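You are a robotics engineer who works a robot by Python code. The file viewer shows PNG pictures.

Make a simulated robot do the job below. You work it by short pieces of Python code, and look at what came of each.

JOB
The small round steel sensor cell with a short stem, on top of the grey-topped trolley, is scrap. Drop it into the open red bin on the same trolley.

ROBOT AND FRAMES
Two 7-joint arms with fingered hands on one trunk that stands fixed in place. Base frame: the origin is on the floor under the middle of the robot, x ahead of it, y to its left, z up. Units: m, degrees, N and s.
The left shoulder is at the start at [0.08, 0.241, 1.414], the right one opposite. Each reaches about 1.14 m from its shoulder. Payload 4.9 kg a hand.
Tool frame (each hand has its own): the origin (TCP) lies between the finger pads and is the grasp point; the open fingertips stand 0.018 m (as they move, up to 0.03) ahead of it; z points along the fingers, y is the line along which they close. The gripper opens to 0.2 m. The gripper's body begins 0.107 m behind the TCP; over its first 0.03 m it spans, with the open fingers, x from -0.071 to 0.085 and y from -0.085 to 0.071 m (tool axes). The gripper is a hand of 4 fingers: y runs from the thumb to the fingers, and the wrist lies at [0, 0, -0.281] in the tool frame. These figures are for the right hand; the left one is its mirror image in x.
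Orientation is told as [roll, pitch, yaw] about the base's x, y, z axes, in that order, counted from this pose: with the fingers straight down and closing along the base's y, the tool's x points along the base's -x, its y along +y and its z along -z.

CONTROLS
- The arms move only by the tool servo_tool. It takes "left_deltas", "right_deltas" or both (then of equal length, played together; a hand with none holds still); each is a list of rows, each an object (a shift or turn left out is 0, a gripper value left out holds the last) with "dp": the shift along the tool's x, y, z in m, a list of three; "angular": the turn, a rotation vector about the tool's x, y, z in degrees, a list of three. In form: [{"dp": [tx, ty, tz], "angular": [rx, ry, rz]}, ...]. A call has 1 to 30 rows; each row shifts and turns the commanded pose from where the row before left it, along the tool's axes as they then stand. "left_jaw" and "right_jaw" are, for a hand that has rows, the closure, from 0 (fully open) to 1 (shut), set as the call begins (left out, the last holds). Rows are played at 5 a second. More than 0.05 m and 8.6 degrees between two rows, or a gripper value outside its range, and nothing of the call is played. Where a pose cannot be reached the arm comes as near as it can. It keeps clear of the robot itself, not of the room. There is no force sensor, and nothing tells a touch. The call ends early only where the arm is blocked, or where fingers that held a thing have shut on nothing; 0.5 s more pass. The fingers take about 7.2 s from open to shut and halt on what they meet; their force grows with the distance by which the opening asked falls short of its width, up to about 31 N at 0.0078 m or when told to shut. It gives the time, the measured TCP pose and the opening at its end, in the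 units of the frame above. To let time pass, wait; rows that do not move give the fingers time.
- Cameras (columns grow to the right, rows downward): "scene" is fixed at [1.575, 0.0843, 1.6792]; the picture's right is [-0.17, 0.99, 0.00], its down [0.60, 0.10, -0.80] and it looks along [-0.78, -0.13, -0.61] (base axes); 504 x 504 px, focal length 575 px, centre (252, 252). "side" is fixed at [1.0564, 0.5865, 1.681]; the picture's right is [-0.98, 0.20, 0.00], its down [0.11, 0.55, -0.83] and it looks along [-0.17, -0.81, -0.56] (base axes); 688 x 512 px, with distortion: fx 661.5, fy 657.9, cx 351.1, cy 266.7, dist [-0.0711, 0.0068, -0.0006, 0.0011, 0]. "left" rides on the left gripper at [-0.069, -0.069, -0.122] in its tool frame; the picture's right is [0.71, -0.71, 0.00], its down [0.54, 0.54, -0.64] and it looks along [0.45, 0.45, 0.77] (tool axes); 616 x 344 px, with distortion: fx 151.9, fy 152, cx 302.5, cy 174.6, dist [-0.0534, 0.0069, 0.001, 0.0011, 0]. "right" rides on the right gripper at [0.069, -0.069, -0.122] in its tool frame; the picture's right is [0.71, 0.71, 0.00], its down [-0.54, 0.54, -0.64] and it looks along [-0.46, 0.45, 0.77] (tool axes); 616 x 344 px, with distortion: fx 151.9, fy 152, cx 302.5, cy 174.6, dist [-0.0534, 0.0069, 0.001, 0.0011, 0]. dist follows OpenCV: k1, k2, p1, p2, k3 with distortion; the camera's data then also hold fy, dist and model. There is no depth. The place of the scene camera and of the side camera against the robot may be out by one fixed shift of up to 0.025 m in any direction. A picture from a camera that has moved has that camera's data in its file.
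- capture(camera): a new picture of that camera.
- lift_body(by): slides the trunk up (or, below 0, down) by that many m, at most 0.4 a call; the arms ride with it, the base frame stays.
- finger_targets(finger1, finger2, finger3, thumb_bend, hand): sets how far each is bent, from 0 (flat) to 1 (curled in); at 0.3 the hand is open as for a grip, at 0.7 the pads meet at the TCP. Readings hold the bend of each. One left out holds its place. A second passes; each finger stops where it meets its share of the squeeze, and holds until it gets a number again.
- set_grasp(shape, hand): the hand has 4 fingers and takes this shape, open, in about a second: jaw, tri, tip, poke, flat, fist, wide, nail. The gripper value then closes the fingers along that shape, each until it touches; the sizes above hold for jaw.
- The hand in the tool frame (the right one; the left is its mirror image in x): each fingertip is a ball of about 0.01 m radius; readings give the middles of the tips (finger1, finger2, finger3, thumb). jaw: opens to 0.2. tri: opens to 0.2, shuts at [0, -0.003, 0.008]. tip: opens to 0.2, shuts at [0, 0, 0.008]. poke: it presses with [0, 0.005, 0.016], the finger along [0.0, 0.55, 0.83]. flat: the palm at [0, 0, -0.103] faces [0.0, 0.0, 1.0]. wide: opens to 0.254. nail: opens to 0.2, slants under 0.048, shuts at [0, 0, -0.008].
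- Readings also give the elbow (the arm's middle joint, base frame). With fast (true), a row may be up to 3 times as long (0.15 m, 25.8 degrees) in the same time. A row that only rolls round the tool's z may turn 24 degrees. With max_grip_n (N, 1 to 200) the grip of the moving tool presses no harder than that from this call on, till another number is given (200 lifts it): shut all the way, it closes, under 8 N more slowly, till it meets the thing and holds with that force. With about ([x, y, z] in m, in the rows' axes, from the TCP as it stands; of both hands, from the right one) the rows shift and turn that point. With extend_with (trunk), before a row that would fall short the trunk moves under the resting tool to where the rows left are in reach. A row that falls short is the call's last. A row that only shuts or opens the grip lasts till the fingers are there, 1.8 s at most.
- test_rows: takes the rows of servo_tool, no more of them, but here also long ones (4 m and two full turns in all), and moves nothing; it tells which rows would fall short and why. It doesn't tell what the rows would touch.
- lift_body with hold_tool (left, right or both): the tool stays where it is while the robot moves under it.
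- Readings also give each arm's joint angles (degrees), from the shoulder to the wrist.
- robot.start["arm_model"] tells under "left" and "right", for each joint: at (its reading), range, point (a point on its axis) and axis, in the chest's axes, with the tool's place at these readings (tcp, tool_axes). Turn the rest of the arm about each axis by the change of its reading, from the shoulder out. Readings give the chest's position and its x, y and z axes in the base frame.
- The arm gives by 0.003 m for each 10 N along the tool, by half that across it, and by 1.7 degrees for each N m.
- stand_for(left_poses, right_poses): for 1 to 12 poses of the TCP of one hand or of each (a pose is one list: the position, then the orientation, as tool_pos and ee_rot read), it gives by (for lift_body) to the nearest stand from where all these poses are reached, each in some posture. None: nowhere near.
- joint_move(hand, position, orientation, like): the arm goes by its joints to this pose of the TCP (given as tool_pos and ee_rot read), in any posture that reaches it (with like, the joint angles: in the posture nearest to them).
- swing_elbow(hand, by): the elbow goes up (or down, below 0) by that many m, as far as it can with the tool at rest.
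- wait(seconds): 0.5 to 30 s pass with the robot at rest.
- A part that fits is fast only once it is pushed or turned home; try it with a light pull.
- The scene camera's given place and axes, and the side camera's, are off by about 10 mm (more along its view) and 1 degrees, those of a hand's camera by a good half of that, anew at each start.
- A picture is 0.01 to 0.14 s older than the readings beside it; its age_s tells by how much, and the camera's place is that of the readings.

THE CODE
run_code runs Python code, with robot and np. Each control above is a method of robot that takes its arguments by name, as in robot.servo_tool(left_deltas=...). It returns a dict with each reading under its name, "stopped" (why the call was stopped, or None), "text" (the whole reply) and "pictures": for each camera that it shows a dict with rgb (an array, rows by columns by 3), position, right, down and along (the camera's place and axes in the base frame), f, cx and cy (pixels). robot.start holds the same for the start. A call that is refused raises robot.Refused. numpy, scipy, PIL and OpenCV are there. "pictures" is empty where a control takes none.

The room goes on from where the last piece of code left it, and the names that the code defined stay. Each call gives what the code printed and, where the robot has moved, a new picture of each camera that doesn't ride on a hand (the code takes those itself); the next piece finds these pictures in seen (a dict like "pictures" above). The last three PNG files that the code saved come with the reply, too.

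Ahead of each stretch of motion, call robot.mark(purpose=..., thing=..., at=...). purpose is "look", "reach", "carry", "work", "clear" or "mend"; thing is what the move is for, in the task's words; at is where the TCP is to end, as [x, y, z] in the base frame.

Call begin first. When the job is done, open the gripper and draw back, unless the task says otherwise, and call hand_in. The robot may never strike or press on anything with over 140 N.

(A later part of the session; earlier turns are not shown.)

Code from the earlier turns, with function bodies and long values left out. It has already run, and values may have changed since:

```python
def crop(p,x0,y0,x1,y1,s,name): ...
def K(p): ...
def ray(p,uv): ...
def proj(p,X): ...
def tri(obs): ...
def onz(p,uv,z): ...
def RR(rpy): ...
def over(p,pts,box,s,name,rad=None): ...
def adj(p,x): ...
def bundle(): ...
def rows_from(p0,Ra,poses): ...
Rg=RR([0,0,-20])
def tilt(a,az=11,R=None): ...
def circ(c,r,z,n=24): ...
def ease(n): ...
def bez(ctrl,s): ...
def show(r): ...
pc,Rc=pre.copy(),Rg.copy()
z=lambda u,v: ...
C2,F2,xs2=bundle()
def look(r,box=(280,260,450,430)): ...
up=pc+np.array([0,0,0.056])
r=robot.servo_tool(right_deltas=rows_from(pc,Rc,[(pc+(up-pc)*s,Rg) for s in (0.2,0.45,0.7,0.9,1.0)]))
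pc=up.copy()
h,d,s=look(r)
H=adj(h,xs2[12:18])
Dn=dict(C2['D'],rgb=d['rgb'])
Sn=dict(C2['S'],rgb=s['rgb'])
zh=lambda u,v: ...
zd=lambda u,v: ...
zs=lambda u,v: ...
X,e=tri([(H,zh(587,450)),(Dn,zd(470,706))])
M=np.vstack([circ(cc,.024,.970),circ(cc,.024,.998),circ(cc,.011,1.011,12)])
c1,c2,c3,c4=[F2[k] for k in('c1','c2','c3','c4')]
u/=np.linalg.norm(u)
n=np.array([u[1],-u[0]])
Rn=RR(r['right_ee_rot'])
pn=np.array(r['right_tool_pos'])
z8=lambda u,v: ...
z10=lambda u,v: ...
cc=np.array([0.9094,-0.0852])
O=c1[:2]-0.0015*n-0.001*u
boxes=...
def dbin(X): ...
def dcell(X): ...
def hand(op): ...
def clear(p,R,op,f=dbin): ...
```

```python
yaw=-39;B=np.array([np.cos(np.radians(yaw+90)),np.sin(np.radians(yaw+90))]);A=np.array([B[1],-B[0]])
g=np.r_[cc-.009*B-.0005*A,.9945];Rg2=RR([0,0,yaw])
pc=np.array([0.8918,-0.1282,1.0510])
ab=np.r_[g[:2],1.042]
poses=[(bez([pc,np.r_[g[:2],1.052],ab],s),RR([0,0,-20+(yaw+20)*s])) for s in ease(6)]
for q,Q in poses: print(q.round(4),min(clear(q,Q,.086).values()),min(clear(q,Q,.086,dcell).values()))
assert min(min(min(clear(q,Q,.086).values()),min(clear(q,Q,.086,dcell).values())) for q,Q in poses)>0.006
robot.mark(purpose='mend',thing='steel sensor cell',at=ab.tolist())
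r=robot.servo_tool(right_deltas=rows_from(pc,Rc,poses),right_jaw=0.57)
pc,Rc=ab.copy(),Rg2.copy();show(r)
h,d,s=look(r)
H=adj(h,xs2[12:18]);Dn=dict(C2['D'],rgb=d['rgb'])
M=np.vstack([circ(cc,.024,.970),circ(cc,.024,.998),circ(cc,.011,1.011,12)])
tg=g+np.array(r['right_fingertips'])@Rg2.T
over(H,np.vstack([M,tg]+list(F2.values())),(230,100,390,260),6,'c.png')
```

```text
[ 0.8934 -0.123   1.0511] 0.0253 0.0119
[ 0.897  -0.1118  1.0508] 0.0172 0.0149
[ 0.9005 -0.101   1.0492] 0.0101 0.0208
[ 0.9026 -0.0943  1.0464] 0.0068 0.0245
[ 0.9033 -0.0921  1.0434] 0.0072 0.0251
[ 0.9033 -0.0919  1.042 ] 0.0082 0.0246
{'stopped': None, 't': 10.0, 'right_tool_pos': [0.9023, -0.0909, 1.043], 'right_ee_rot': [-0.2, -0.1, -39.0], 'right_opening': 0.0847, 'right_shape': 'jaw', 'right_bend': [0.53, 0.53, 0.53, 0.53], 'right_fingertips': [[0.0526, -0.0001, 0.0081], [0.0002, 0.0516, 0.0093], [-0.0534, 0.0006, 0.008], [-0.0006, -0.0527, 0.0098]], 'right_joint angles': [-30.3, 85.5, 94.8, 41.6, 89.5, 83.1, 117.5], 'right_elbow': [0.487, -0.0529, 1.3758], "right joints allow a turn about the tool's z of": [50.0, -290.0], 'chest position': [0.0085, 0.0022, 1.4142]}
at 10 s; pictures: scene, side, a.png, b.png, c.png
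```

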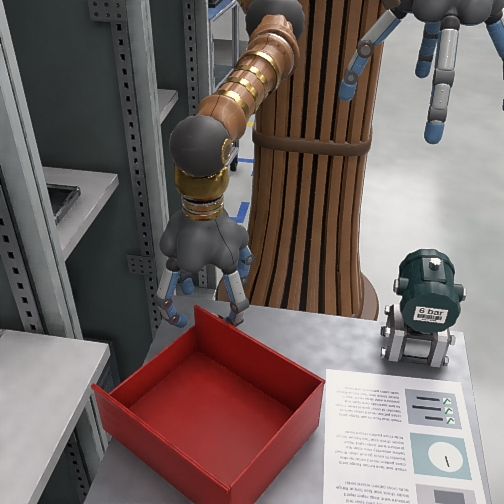

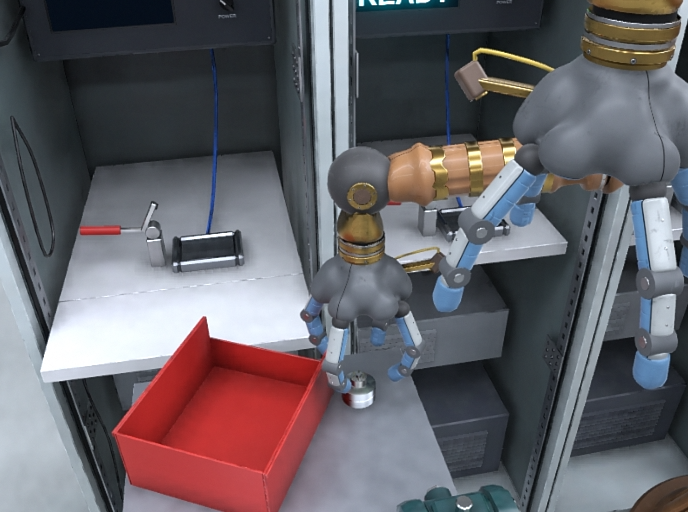

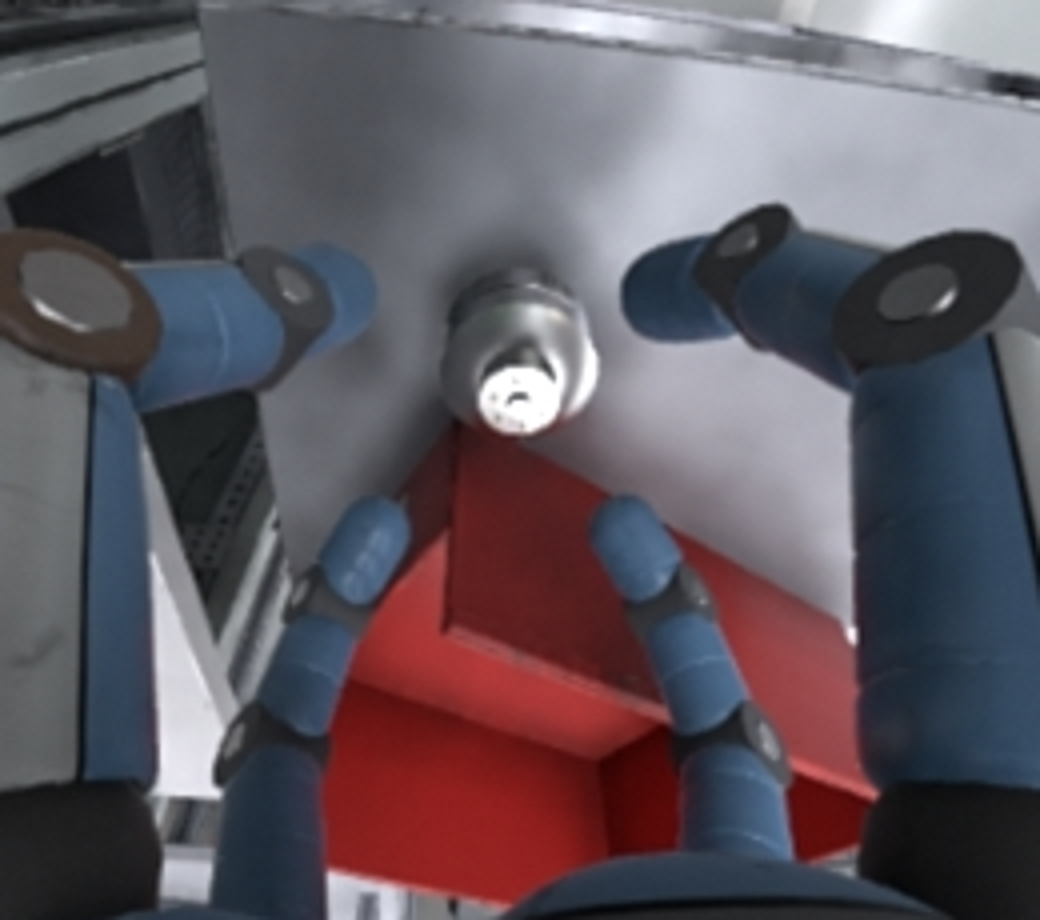

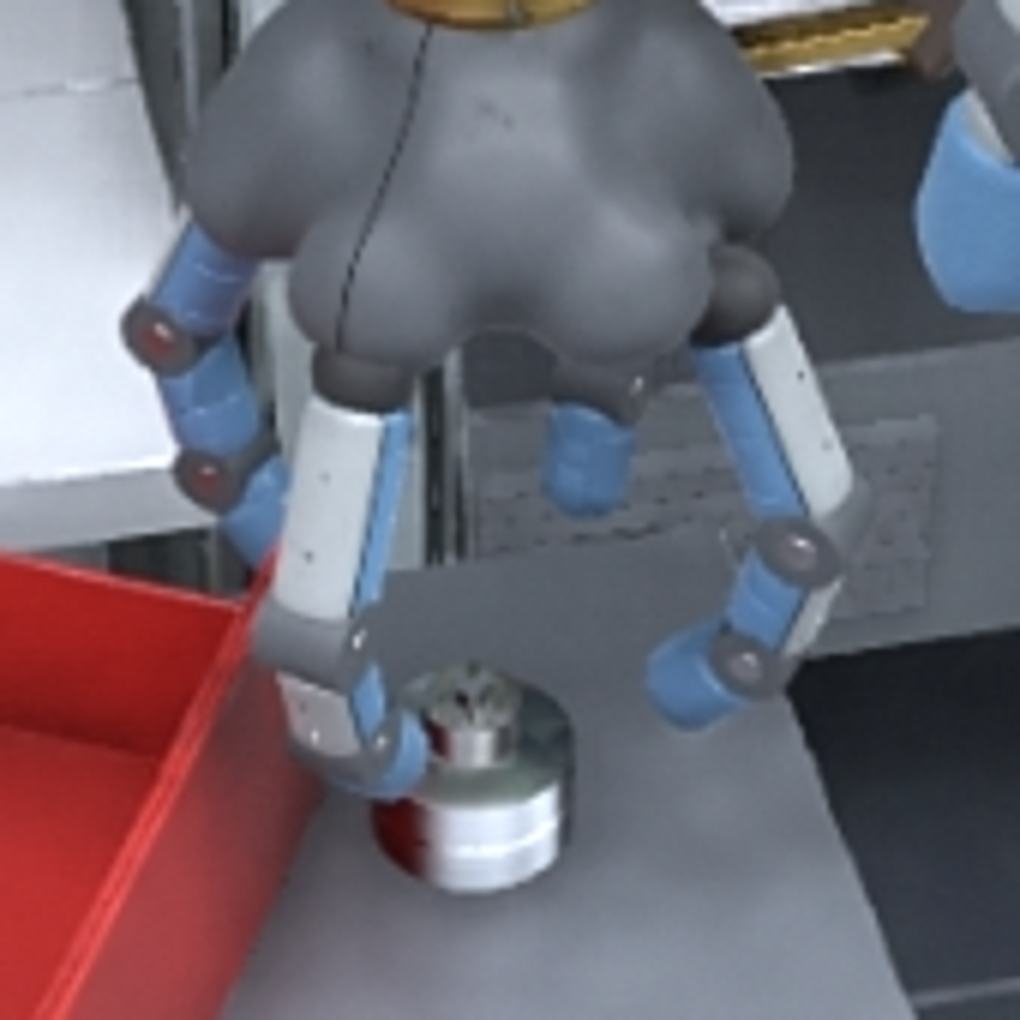

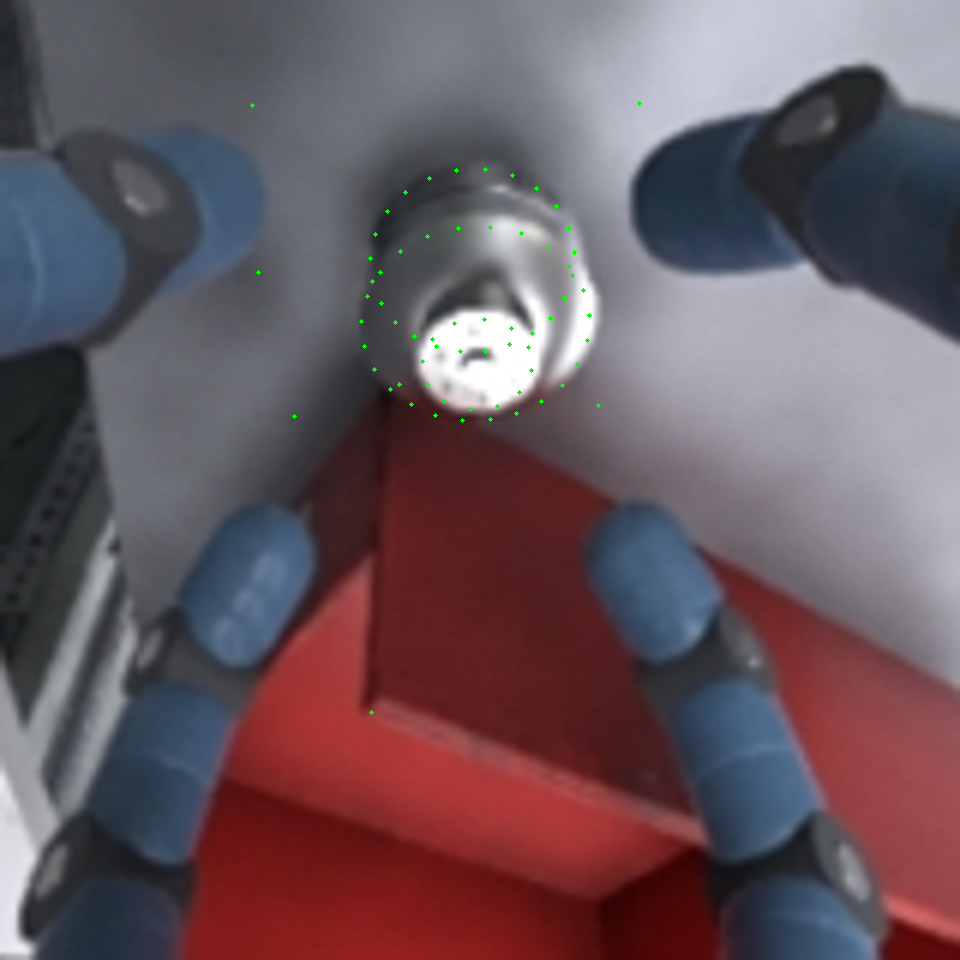

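```python
g=g+np.array([0,0,-0.0005])
robot.mark(purpose='reach',thing='steel sensor cell',at=g.tolist())
r=robot.servo_tool(right_deltas=rows_from(pc,Rc,[(pc+(g-pc)*s,Rc) for s in ease(5)]))
pc=g.copy();show(r)
h,d,s=look(r)
```

```text
{'stopped': None, 't': 11.5, 'right_tool_pos': [0.9037, -0.0922, 0.9934], 'right_ee_rot': [-0.1, 0.0, -38.9], 'right_opening': 0.0847, 'right_shape': 'jaw', 'right_bend': [0.53, 0.53, 0.53, 0.53], 'right_fingertips': [[0.0526, -0.0001, 0.0081], [0.0002, 0.0516, 0.0093], [-0.0534, 0.0006, 0.008], [-0.0006, -0.0527, 0.0098]], 'right_joint angles': [-28.6, 82.2, 95.7, 38.0, 90.3, 80.1, 119.1], 'right_elbow': [0.4884, -0.0658, 1.3522], "right joints allow a turn about the tool's z of": [50.0, -290.0], 'chest position': [0.0084, 0.0022, 1.4142]}
at 11 s; pictures: scene, side, a.png, b.png
```

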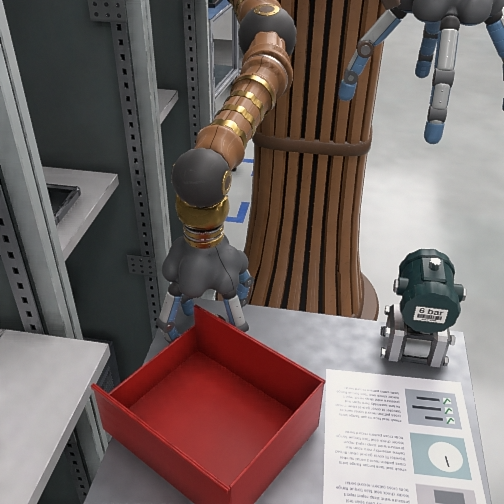

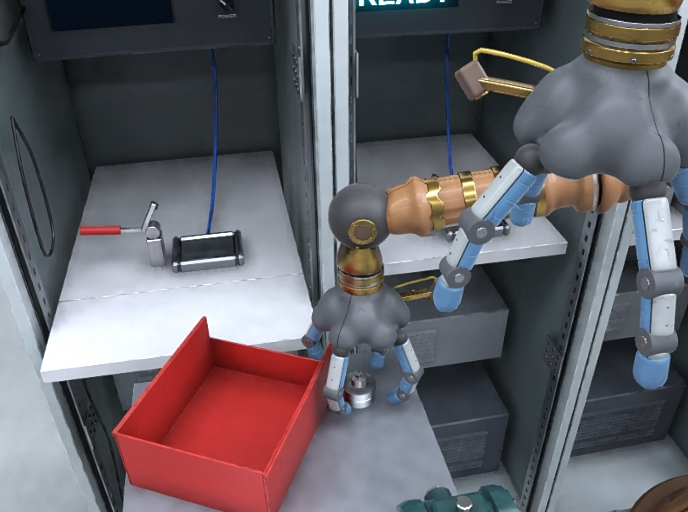

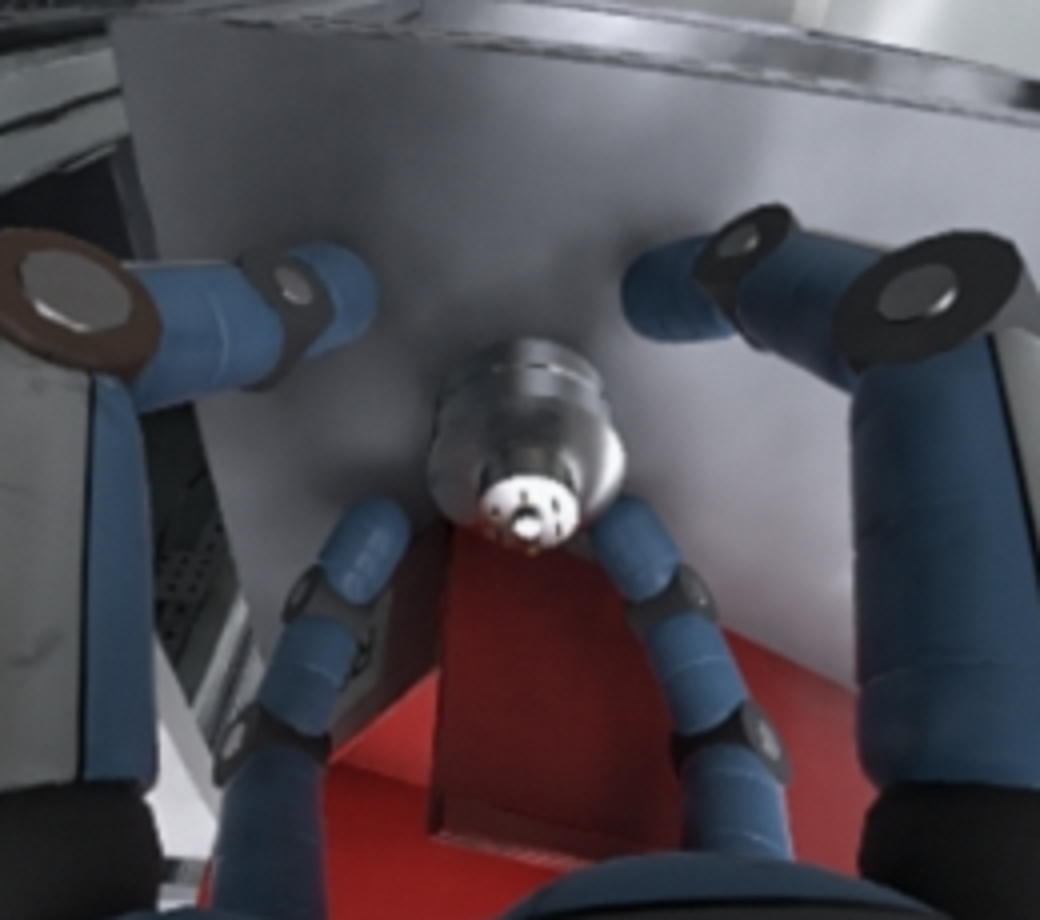

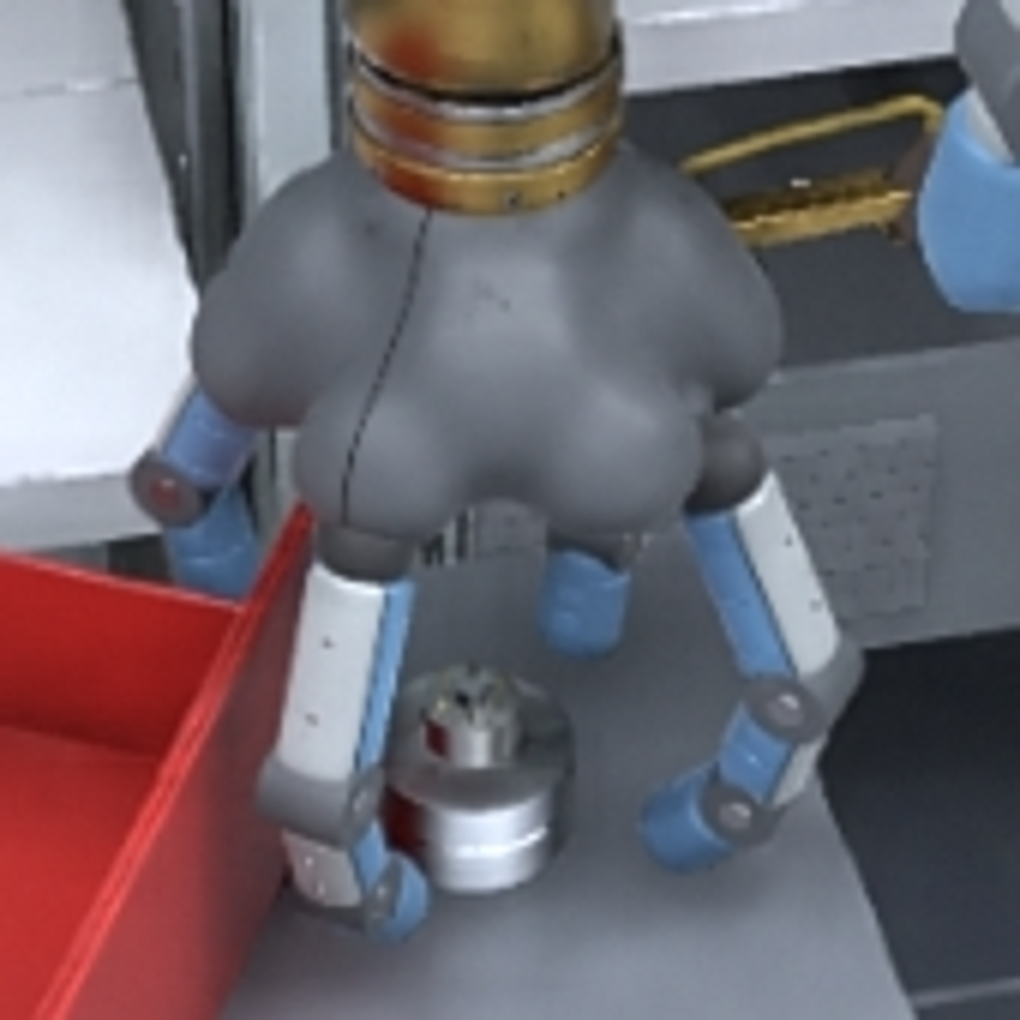

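```python
robot.mark(purpose='reach',thing='steel sensor cell',at=g.tolist())
r=robot.servo_tool(right_deltas=[{'dp':[0,0,0]}],right_jaw=1.0,max_grip_n=25)
show(r)
h,d,s=look(r)
```

```text
{'stopped': None, 't': 14.7, 'right_tool_pos': [0.9051, -0.0919, 0.9939], 'right_ee_rot': [-0.1, 0.0, -38.8], 'right_opening': 0.0403, 'right_shape': 'jaw', 'right_bend': [0.62, 0.58, 0.63, 0.64], 'right_fingertips': [[0.0295, -0.0012, 0.0073], [-0.0004, 0.0406, 0.0083], [-0.0291, 0.0, 0.0067], [0.0002, -0.0215, 0.0069]], 'right_joint angles': [-28.8, 82.2, 95.7, 38.2, 90.4, 80.0, 119.0], 'right_elbow': [0.49, -0.0666, 1.3501], "right joints allow a turn about the tool's z of": [50.0, -290.0], 'chest position': [0.0087, 0.0022, 1.4142]}
at 15 s; pictures: scene, side, a.png, b.png
```

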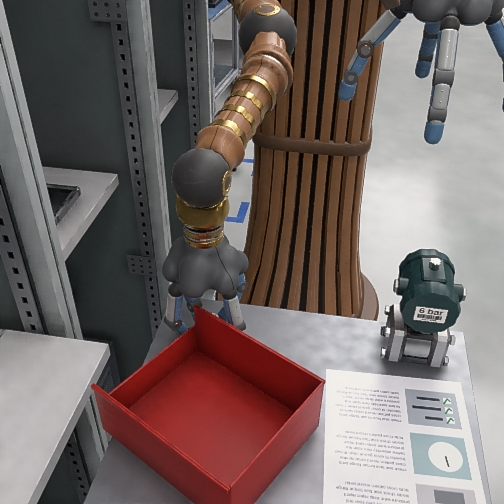

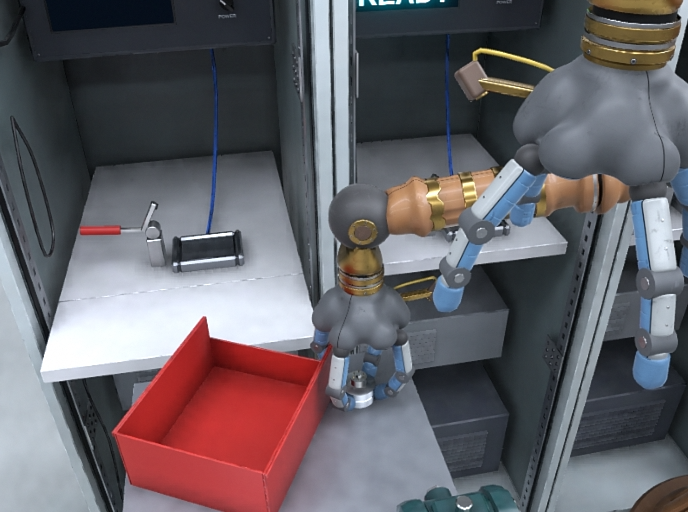

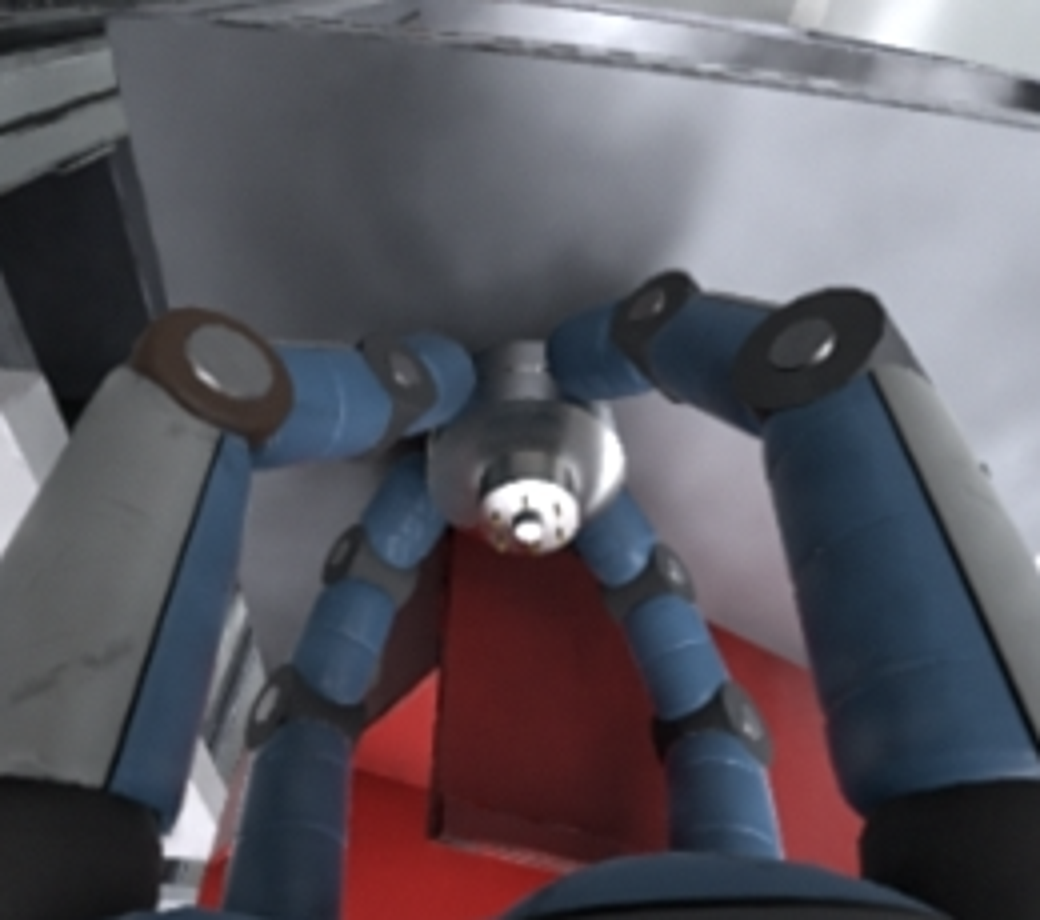

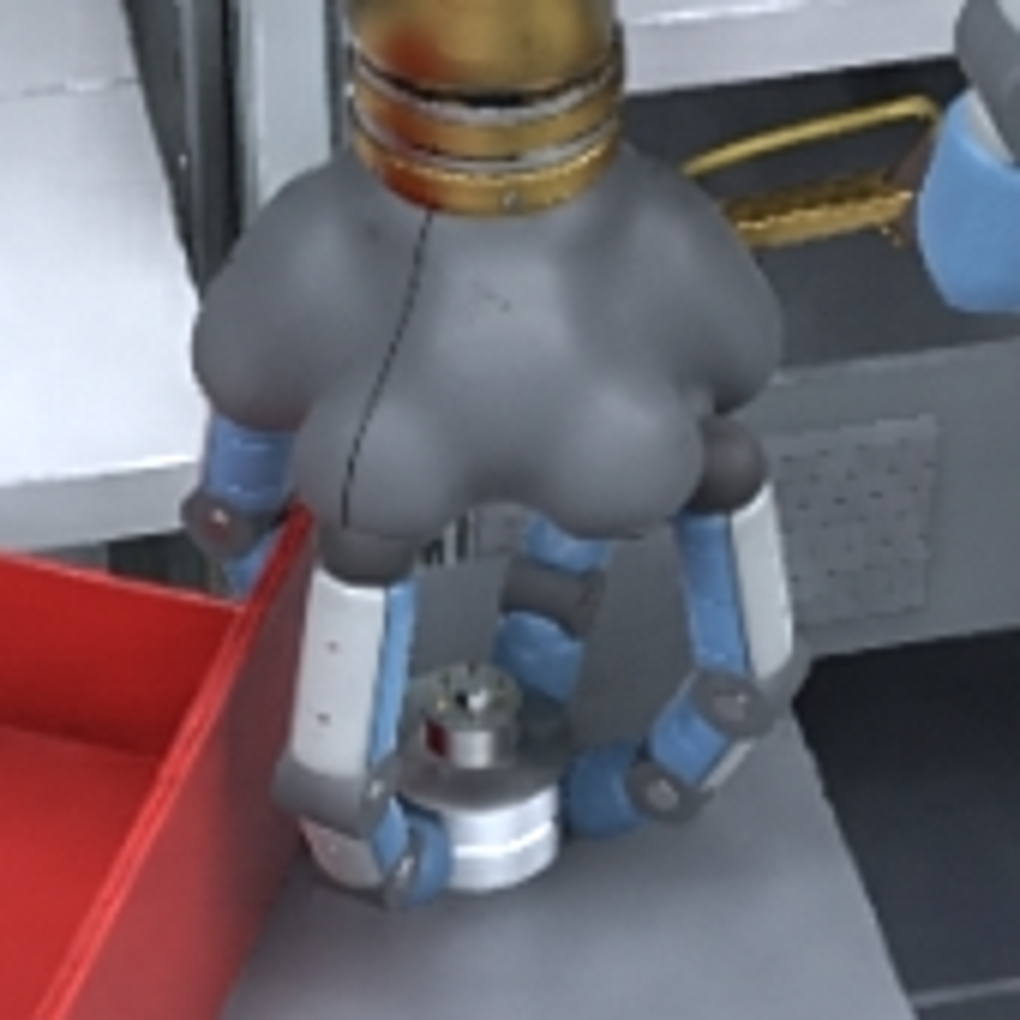

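```python
cellpts=np.vstack([circ((0,.0095),.0245,zz) for zz in(-.005,.024)])
def clr(p,R,op):
    c=clear(p,R,op);c['cell']=round(float(dbin(p+cellpts@R.T).min()),4);return c
sh=np.array([.08,-.241,1.414])
out=[]
for yw in(-39,-50,-60):
  for a in(20,24,28,32):
    for az in (0,11):
      R=tilt(a,az,RR([0,0,yw]))
      for x in(1.03,1.04,1.05,1.06,1.07):
        for y in(-.08,-.07,-.06,-.05):
          for zz in(1.03,1.04,1.05):
            p=np.array([x,y,zz]);w=np.linalg.norm(p-.281*R[:,2]-sh)
            if w<0.858: c=clr(p,R,.085);out.append((zz,yw,min(c.values()),a,az,x,y,round(w,3),min(c,key=c.get)))
for zz in(1.03,1.04,1.05):
  for yw in(-39,-50,-60):
    print(sorted([o for o in out if o[0]==zz and o[1]==yw],key=lambda o:-o[2])[:2])
print(np.linalg.norm(pc+[0,0,.281]-sh), np.linalg.norm(np.array((1.04,-.06,1.06))-.281*tilt(25)[:,2]-sh))
```

```text
[(1.03, -39, -0.0112, 28, 0, 1.03, -0.08, np.float64(0.845), 'f1'), (1.03, -39, -0.0112, 28, 0, 1.03, -0.07, np.float64(0.847), 'f1')]
[(1.03, -50, -0.0112, 28, 0, 1.03, -0.08, np.float64(0.845), 'f1'), (1.03, -50, -0.0112, 28, 0, 1.03, -0.07, np.float64(0.847), 'f1')]
[(1.03, -60, -0.0112, 28, 0, 1.03, -0.08, np.float64(0.845), 'f1'), (1.03, -60, -0.0112, 28, 0, 1.03, -0.07, np.float64(0.847), 'f1')]
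[(1.04, -39, -0.0112, 24, 11, 1.03, -0.08, np.float64(0.857), 'f1'), (1.04, -39, -0.0112, 28, 0, 1.03, -0.08, np.float64(0.843), 'f1')]
[(1.04, -50, -0.0112, 24, 11, 1.03, -0.08, np.float64(0.857), 'f1'), (1.04, -50, -0.0112, 28, 0, 1.03, -0.08, np.float64(0.843), 'f1')]
[(1.04, -60, -0.0088, 32, 0, 1.06, -0.08, np.float64(0.857), 'f1'), (1.04, -60, -0.0102, 32, 11, 1.06, -0.08, np.float64(0.855), 'th')]
[(1.05, -39, -0.0112, 24, 0, 1.03, -0.08, np.float64(0.858), 'f1'), (1.05, -39, -0.0112, 24, 11, 1.03, -0.08, np.float64(0.856), 'f1')]
[(1.05, -50, -0.0096, 32, 11, 1.06, -0.08, np.float64(0.854), 'f1'), (1.05, -50, -0.0112, 24, 0, 1.03, -0.08, np.float64(0.858), 'f1')]
[(1.05, -60, -0.0053, 32, 11, 1.06, -0.08, np.float64(0.854), 'th'), (1.05, -60, -0.0055, 32, 11, 1.06, -0.07, np.float64(0.855), 'f1')]
0.8482093227146952 0.8638896229183618
at 15 s; pictures: none, as the robot has not moved
```

```python
HP=hand(.075);HX=np.vstack([v[0] for v in HP.values()]+[cellpts]);HR=np.concatenate([np.full(len(v[0]),v[1]) for v in HP.values()]+[np.zeros(len(cellpts))])
out=[]
for yw in(-20,-30,-39,-50,-60,-70):
  for a in(24,28,32,36):
    for az in (-15,-5,5,15):
      R=tilt(a,az,RR([0,0,yw]));HXr=HX@R.T
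      for y in(-.10,-.09,-.08,-.07,-.06):
        for zz in(1.05,1.06,1.07,1.08,1.09):
            wv=np.array([0,y,zz])-.281*R[:,2]-sh
            x=np.sqrt(.862**2-wv[1]**2-wv[2]**2)-wv[0]
            p=np.array([x,y,zz]);cm=p+R@np.array([0,.0095,.01])
            uu,nn=(cm[:2]-O)@u,(cm[:2]-O)@n
            if uu>0.07: out.append((zz,yw,round(float((dbin(p+HXr)-HR).min()),4),a,az,round(float(x),3),y,round(float(uu),3),round(float(nn),3)))
for zz in(1.05,1.06,1.07,1.08,1.09):
  for a in (28,32,36):
    print(sorted([o for o in out if o[0]==zz and o[3]==a],key=lambda o:-o[2])[:1],sorted([o for o in out if o[0]==zz and o[3]==a and o[1]==-39],key=lambda o:-o[2])[:1])
```

```text
[(1.05, -70, 0.0034, 28, 5, 1.052, -0.08, 0.08, 0.098)] [(1.05, -39, -0.0112, 28, -15, 1.039, -0.08, 0.075, 0.083)]
[(1.05, -70, 0.0111, 32, 15, 1.066, -0.07, 0.096, 0.105)] [(1.05, -39, -0.006, 32, -5, 1.065, -0.09, 0.079, 0.11)]
[(1.05, -70, 0.0147, 36, 15, 1.079, -0.06, 0.111, 0.112)] [(1.05, -39, 0.0012, 36, 5, 1.083, -0.08, 0.097, 0.121)]
[(1.06, -70, 0.0087, 28, 15, 1.053, -0.08, 0.081, 0.098)] [(1.06, -39, -0.0024, 28, 15, 1.055, -0.09, 0.075, 0.1)]
[(1.06, -70, 0.0164, 32, 15, 1.068, -0.07, 0.097, 0.106)] [(1.06, -39, 0.0011, 32, 5, 1.071, -0.09, 0.083, 0.115)]
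[(1.06, -70, 0.0214, 36, 15, 1.081, -0.06, 0.112, 0.114)] [(1.06, -39, 0.0065, 36, 5, 1.084, -0.08, 0.098, 0.122)]
[(1.07, -70, 0.0127, 28, 15, 1.055, -0.08, 0.082, 0.099)] [(1.07, -39, 0.0044, 28, 15, 1.056, -0.09, 0.076, 0.101)]
[(1.07, -70, 0.0195, 32, 5, 1.071, -0.08, 0.089, 0.114)] [(1.07, -39, 0.0079, 32, 5, 1.073, -0.09, 0.084, 0.116)]
[(1.07, -70, 0.0279, 36, 5, 1.084, -0.07, 0.104, 0.122)] [(1.07, -39, 0.0131, 36, 15, 1.085, -0.08, 0.099, 0.123)]
[(1.08, -60, 0.0193, 28, 15, 1.056, -0.08, 0.083, 0.099)] [(1.08, -39, 0.0115, 28, 15, 1.057, -0.09, 0.076, 0.102)]
[(1.08, -70, 0.0258, 32, 5, 1.072, -0.08, 0.09, 0.116)] [(1.08, -39, 0.0168, 32, 15, 1.073, -0.09, 0.084, 0.116)]
[(1.08, -70, 0.0333, 36, 15, 1.085, -0.07, 0.105, 0.122)] [(1.08, -39, 0.0208, 36, 15, 1.087, -0.08, 0.1, 0.124)]
[(1.09, -70, 0.0279, 28, 5, 1.059, -0.09, 0.074, 0.108)] [(1.09, -39, 0.0184, 28, 15, 1.058, -0.09, 0.077, 0.103)]
[(1.09, -70, 0.0325, 32, 15, 1.073, -0.08, 0.09, 0.116)] [(1.09, -39, 0.0263, 32, 15, 1.074, -0.09, 0.085, 0.117)]
[(1.09, -70, 0.0366, 36, 15, 1.086, -0.07, 0.106, 0.123)] [(1.09, -39, 0.0289, 36, 15, 1.088, -0.08, 0.1, 0.125)]
at 15 s; pictures: none, as the robot has not moved
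```

```python
from scipy.interpolate import PchipInterpolator
pd=np.array([1.076,-.068,1.066])
W=np.array([[*pc,0,-39],[pc[0]-.001,pc[1]-.001,1.045,0,-39],[pc[0]+.001,pc[1]-.001,1.098,0,-39],[.935,-.089,1.140,7,-46],[.99,-.081,1.145,21,-59],[1.04,-.074,1.118,32,-68],[*pd,35,-70]])
dl=np.r_[0,np.cumsum(np.linalg.norm(np.diff(W[:,:3],axis=0),axis=1)+0.002*np.abs(np.diff(W[:,3])))];dl/=dl[-1]
ip=PchipInterpolator(dl,W)
poses=[(w[:3],tilt(w[3],12,RR([0,0,w[4]]))) for w in ip(ease(22))]
rows=rows_from(pc,Rc,poses)
for (q,Q),x in zip(poses,rows):
    c=clr(q,Q,.048);print(q.round(3),min(c,key=c.get),min(c.values()),round(np.linalg.norm(x['dp']),3),round(np.linalg.norm(x['angular']),1),np.linalg.norm(q-.281*Q[:,2]-sh).round(3))
print(clr(*poses[-1],.08))
print(robot.test_rows(right_deltas=rows)['text'])
```

```text
[ 0.903 -0.092  0.996] f3 0.0052 0.002 0.0 0.848
[ 0.903 -0.092  1.003] f3 0.0056 0.007 0.0 0.846
[ 0.903 -0.092  1.014] f3 0.006 0.011 0.0 0.844
[ 0.902 -0.093  1.029] f3 0.0064 0.015 0.0 0.842
[ 0.902 -0.093  1.047] f3 0.0065 0.018 0.0 0.84
[ 0.903 -0.093  1.069] f3 0.0063 0.022 0.0 0.838
[ 0.904 -0.093  1.092] f3 0.0097 0.023 0.0 0.838
[ 0.908 -0.092  1.112] cell 0.0183 0.021 1.0 0.838
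[ 0.921 -0.091  1.131] cell 0.0374 0.023 4.3 0.836
[ 0.937 -0.089  1.14 ] cell 0.045 0.018 5.2 0.834
[ 0.954 -0.086  1.143] cell 0.0454 0.017 6.0 0.83
[ 0.973 -0.083  1.145] th 0.0458 0.019 6.7 0.826
[ 0.991 -0.081  1.145] th 0.0465 0.018 6.0 0.823
[ 1.008 -0.079  1.14 ] th 0.0459 0.018 5.5 0.822
[ 1.024 -0.076  1.131] th 0.0394 0.019 4.8 0.822
[ 1.038 -0.074  1.12 ] th 0.0352 0.018 3.2 0.826
[ 1.049 -0.073  1.109] th 0.0317 0.016 1.6 0.834
[ 1.059 -0.071  1.096] th 0.0257 0.016 1.2 0.84
[ 1.066 -0.07   1.084] th 0.0218 0.014 0.7 0.847
[ 1.072 -0.069  1.075] th 0.0225 0.011 0.3 0.853
[ 1.075 -0.068  1.068] th 0.0236 0.007 0.1 0.857
[ 1.076 -0.068  1.066] th 0.0238 0.003 0.0 0.858
{'f1': 0.0237, 'f2': 0.0562, 'f3': 0.0411, 'th': 0.021, 'palm': 0.0468, 'cam': 0.0492, 'cell': 0.0579}
every row is in reach
right fingertips at the last pose, as now bent (base frame): [[1.07, -0.039, 1.058], [1.111, -0.054, 1.083], [1.089, -0.094, 1.063], [1.063, -0.073, 1.049]]
at 15 s; pictures: scene, side
```

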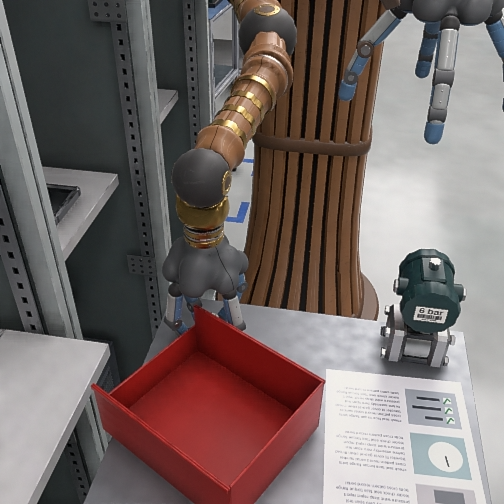

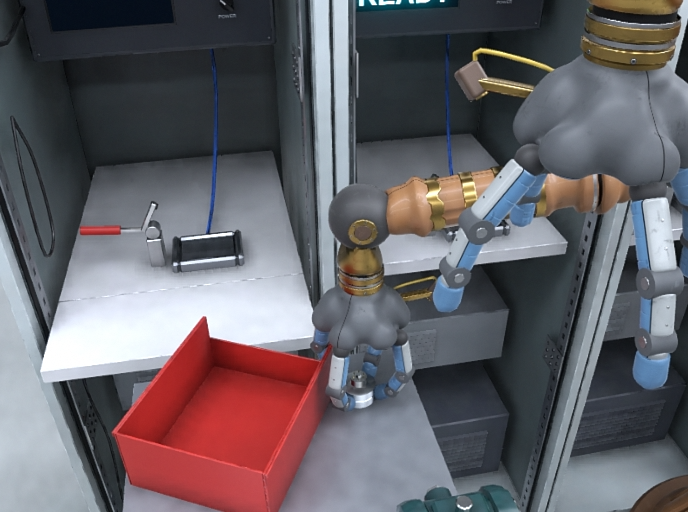

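```python
robot.mark(purpose='carry',thing='steel sensor cell into the red bin',at=pd.tolist())
r=robot.servo_tool(right_deltas=rows)
pc,Rc=poses[-1];show(r)
h,d,s=look(r,(170,240,400,470));crop(s,80,220,340,504,4,'c.png')
```

```text
{'stopped': None, 't': 20.2, 'right_tool_pos': [1.0753, -0.0662, 1.0683], 'right_ee_rot': [34.7, -4.7, -71.4], 'right_opening': 0.0403, 'right_shape': 'jaw', 'right_bend': [0.62, 0.58, 0.63, 0.64], 'right_fingertips': [[0.03, -0.0002, 0.0074], [-0.0004, 0.0406, 0.0083], [-0.0291, -0.0002, 0.0076], [0.0002, -0.0215, 0.0069]], 'right_joint angles': [-25.3, 84.0, 96.4, 32.8, 102.8, 48.8, 145.8], 'right_elbow': [0.4977, -0.0891, 1.3609], "right joints allow a turn about the tool's z of": [20.0, -320.0], 'chest position': [0.0098, 0.0015, 1.4141]}
at 20 s; pictures: scene, side, a.png, b.png, c.png
```

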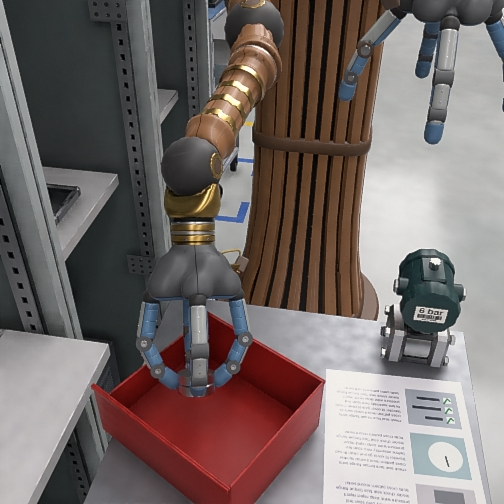

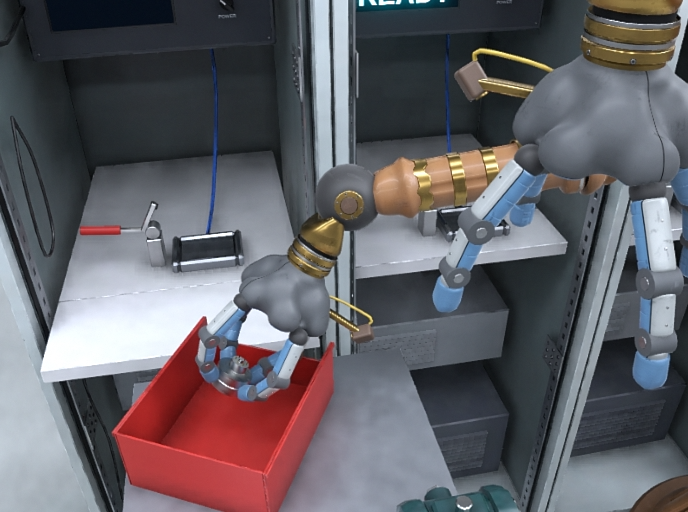

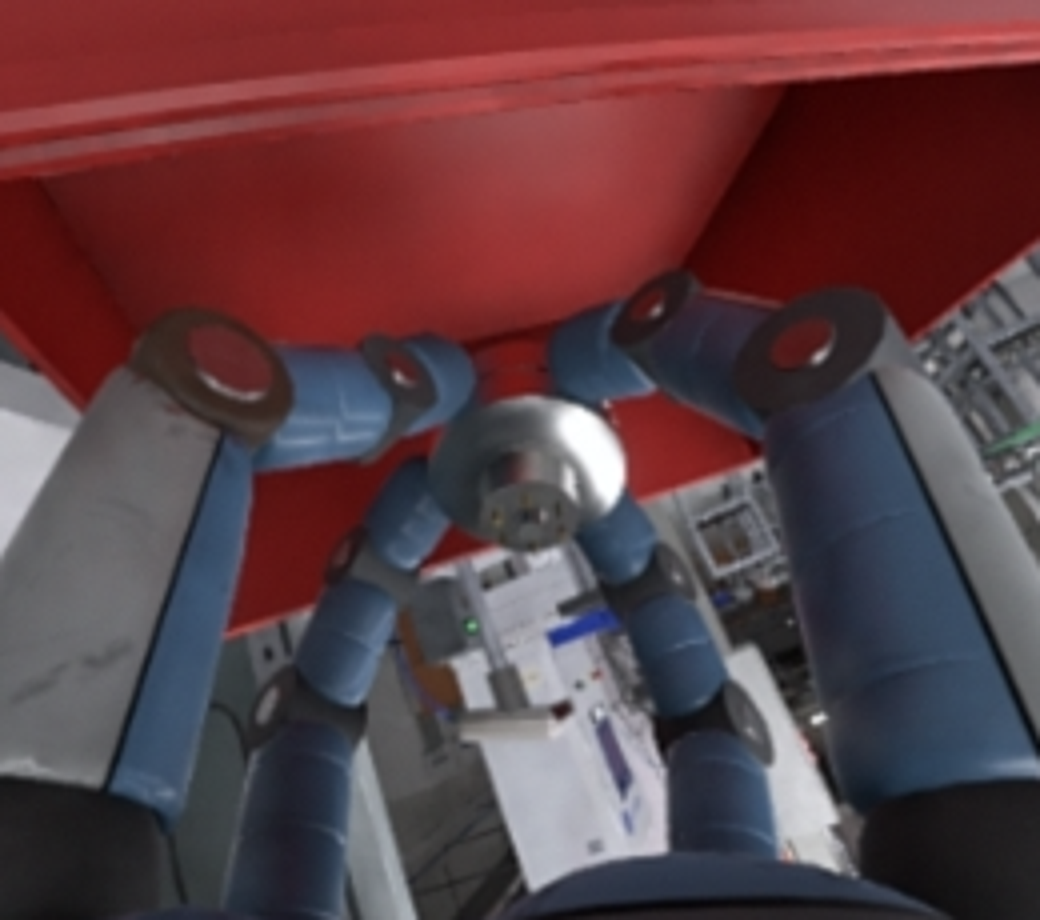

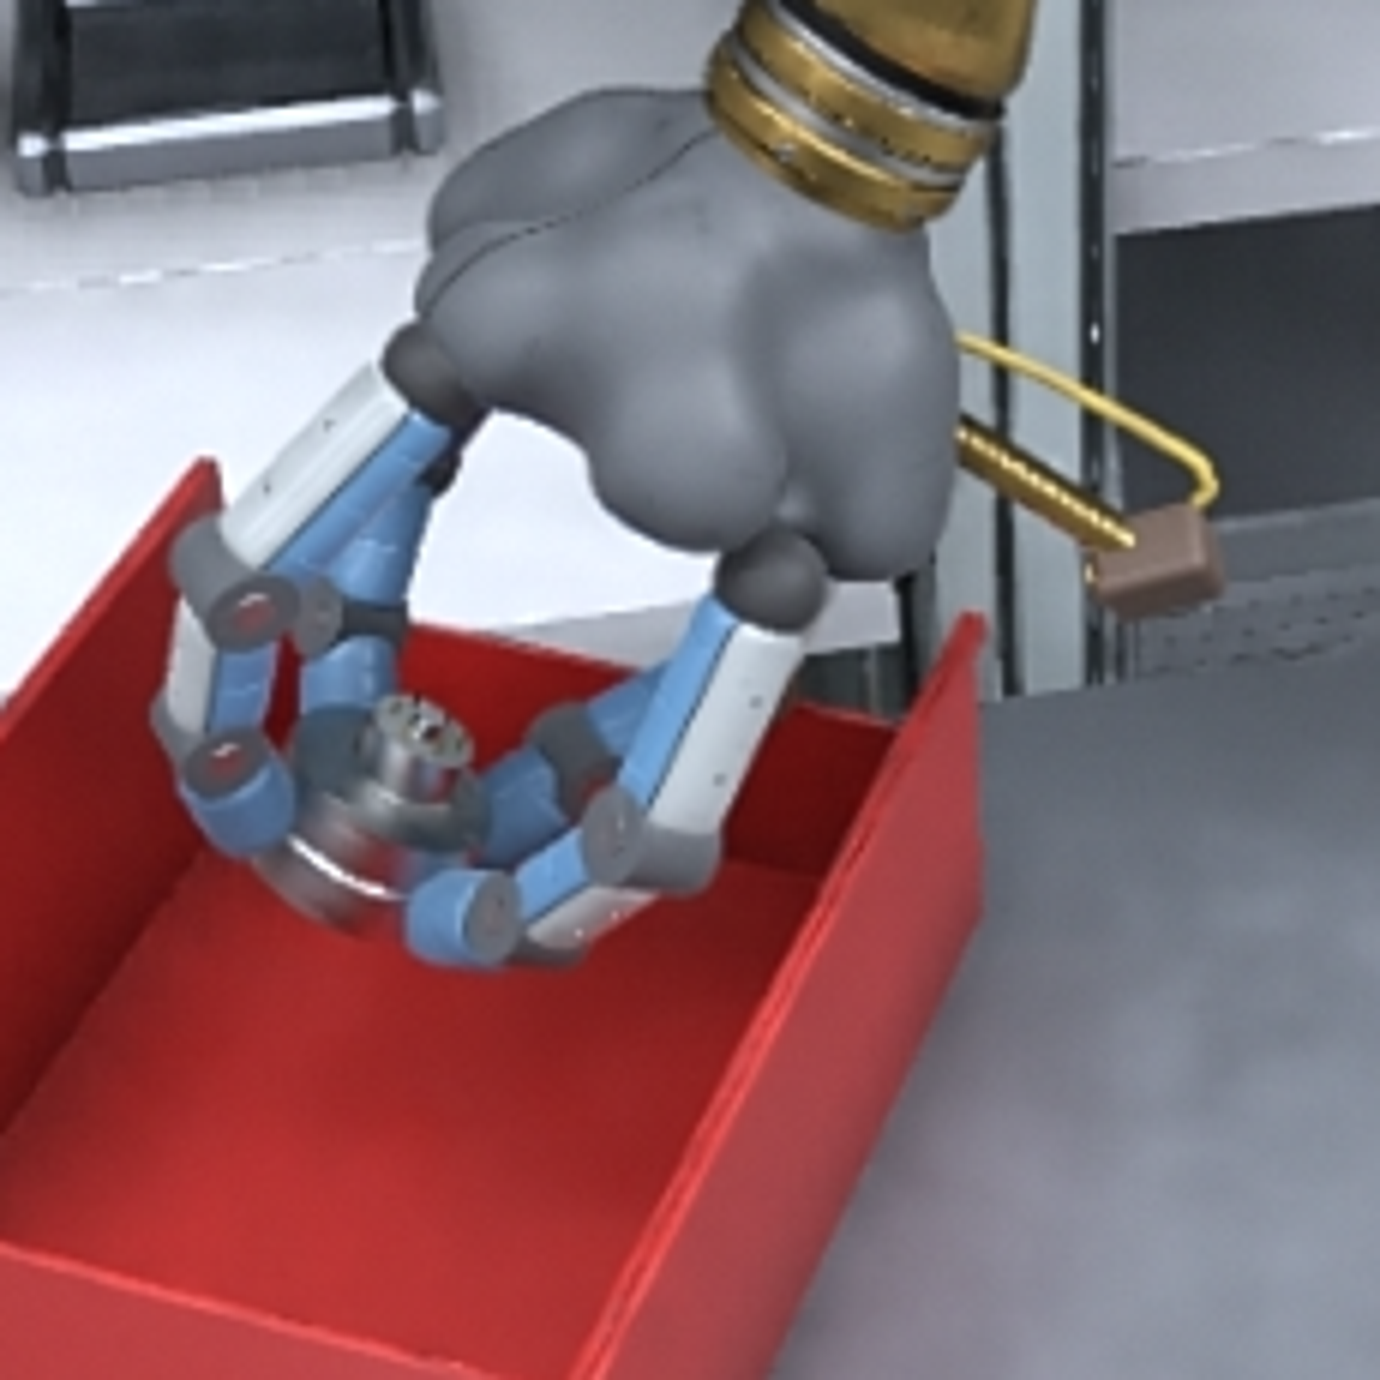

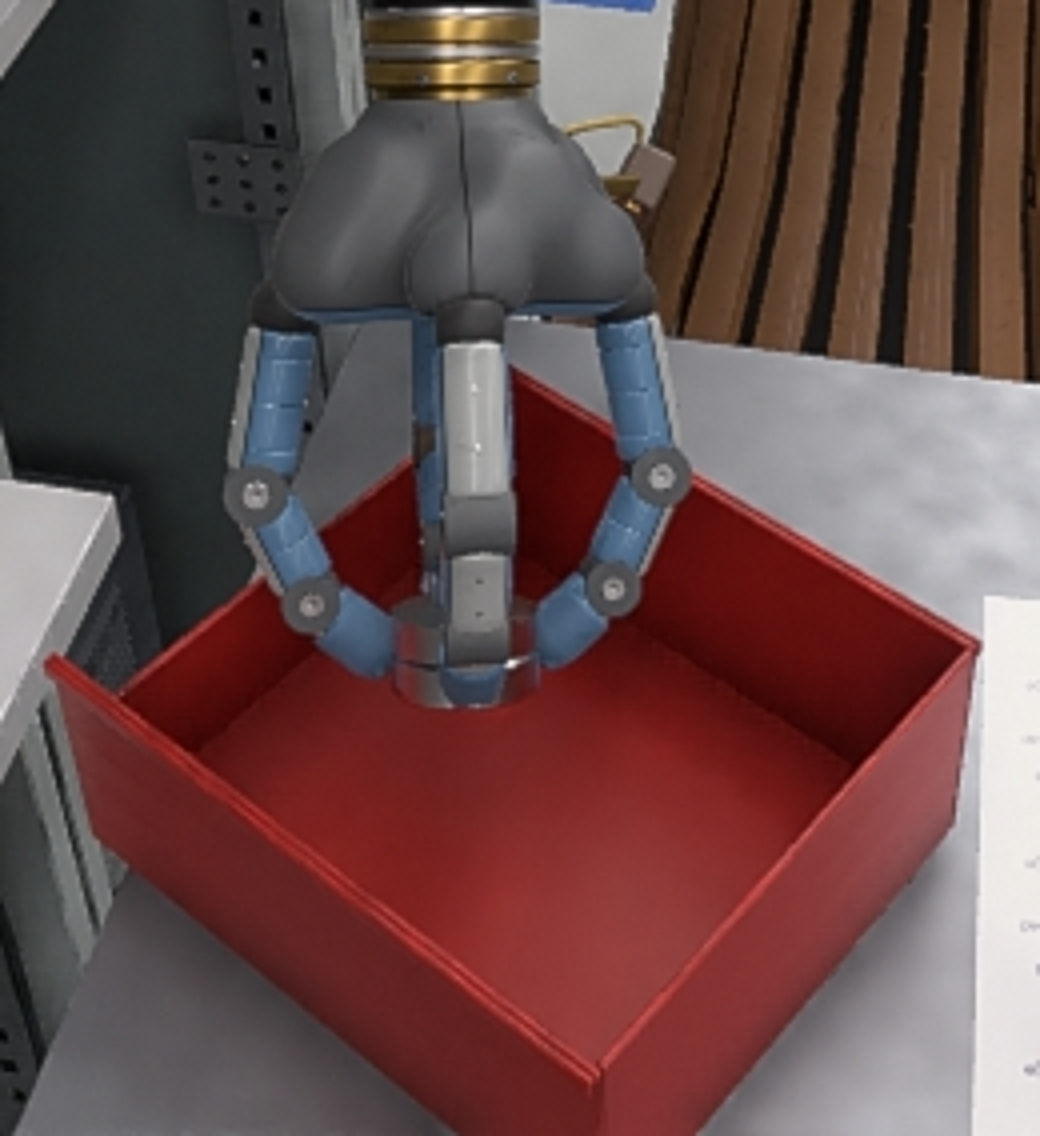

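```python
print(clear(pc,Rc,.094))
robot.mark(purpose='clear',thing='steel sensor cell',at=pd.tolist())
r=robot.servo_tool(right_deltas=[{'dp':[0,0,0]}],right_jaw=0.53)
show(r)
h,d,s=look(r,(150,270,370,490));crop(s,80,220,340,504,4,'c.png')
```

```text
{'f1': 0.0215, 'f2': 0.0537, 'f3': 0.0372, 'th': 0.0198, 'palm': 0.0468, 'cam': 0.0492}
{'stopped': None, 't': 22.1, 'right_tool_pos': [1.0758, -0.0682, 1.0674], 'right_ee_rot': [34.7, -4.7, -71.4], 'right_opening': 0.0934, 'right_shape': 'jaw', 'right_bend': [0.51, 0.5, 0.51, 0.51], 'right_fingertips': [[0.0563, 0.0003, 0.0078], [0.0001, 0.0591, 0.0087], [-0.0556, 0.0003, 0.0073], [0.0, -0.0563, 0.0084]], 'right_joint angles': [-25.0, 83.9, 96.3, 32.3, 102.6, 48.6, 146.0], 'right_elbow': [0.5016, -0.0853, 1.3611], "right joints allow a turn about the tool's z of": [20.0, -320.0], 'chest position': [0.0093, 0.0013, 1.4141]}
at 22 s; pictures: scene, side, a.png, b.png, c.png
```

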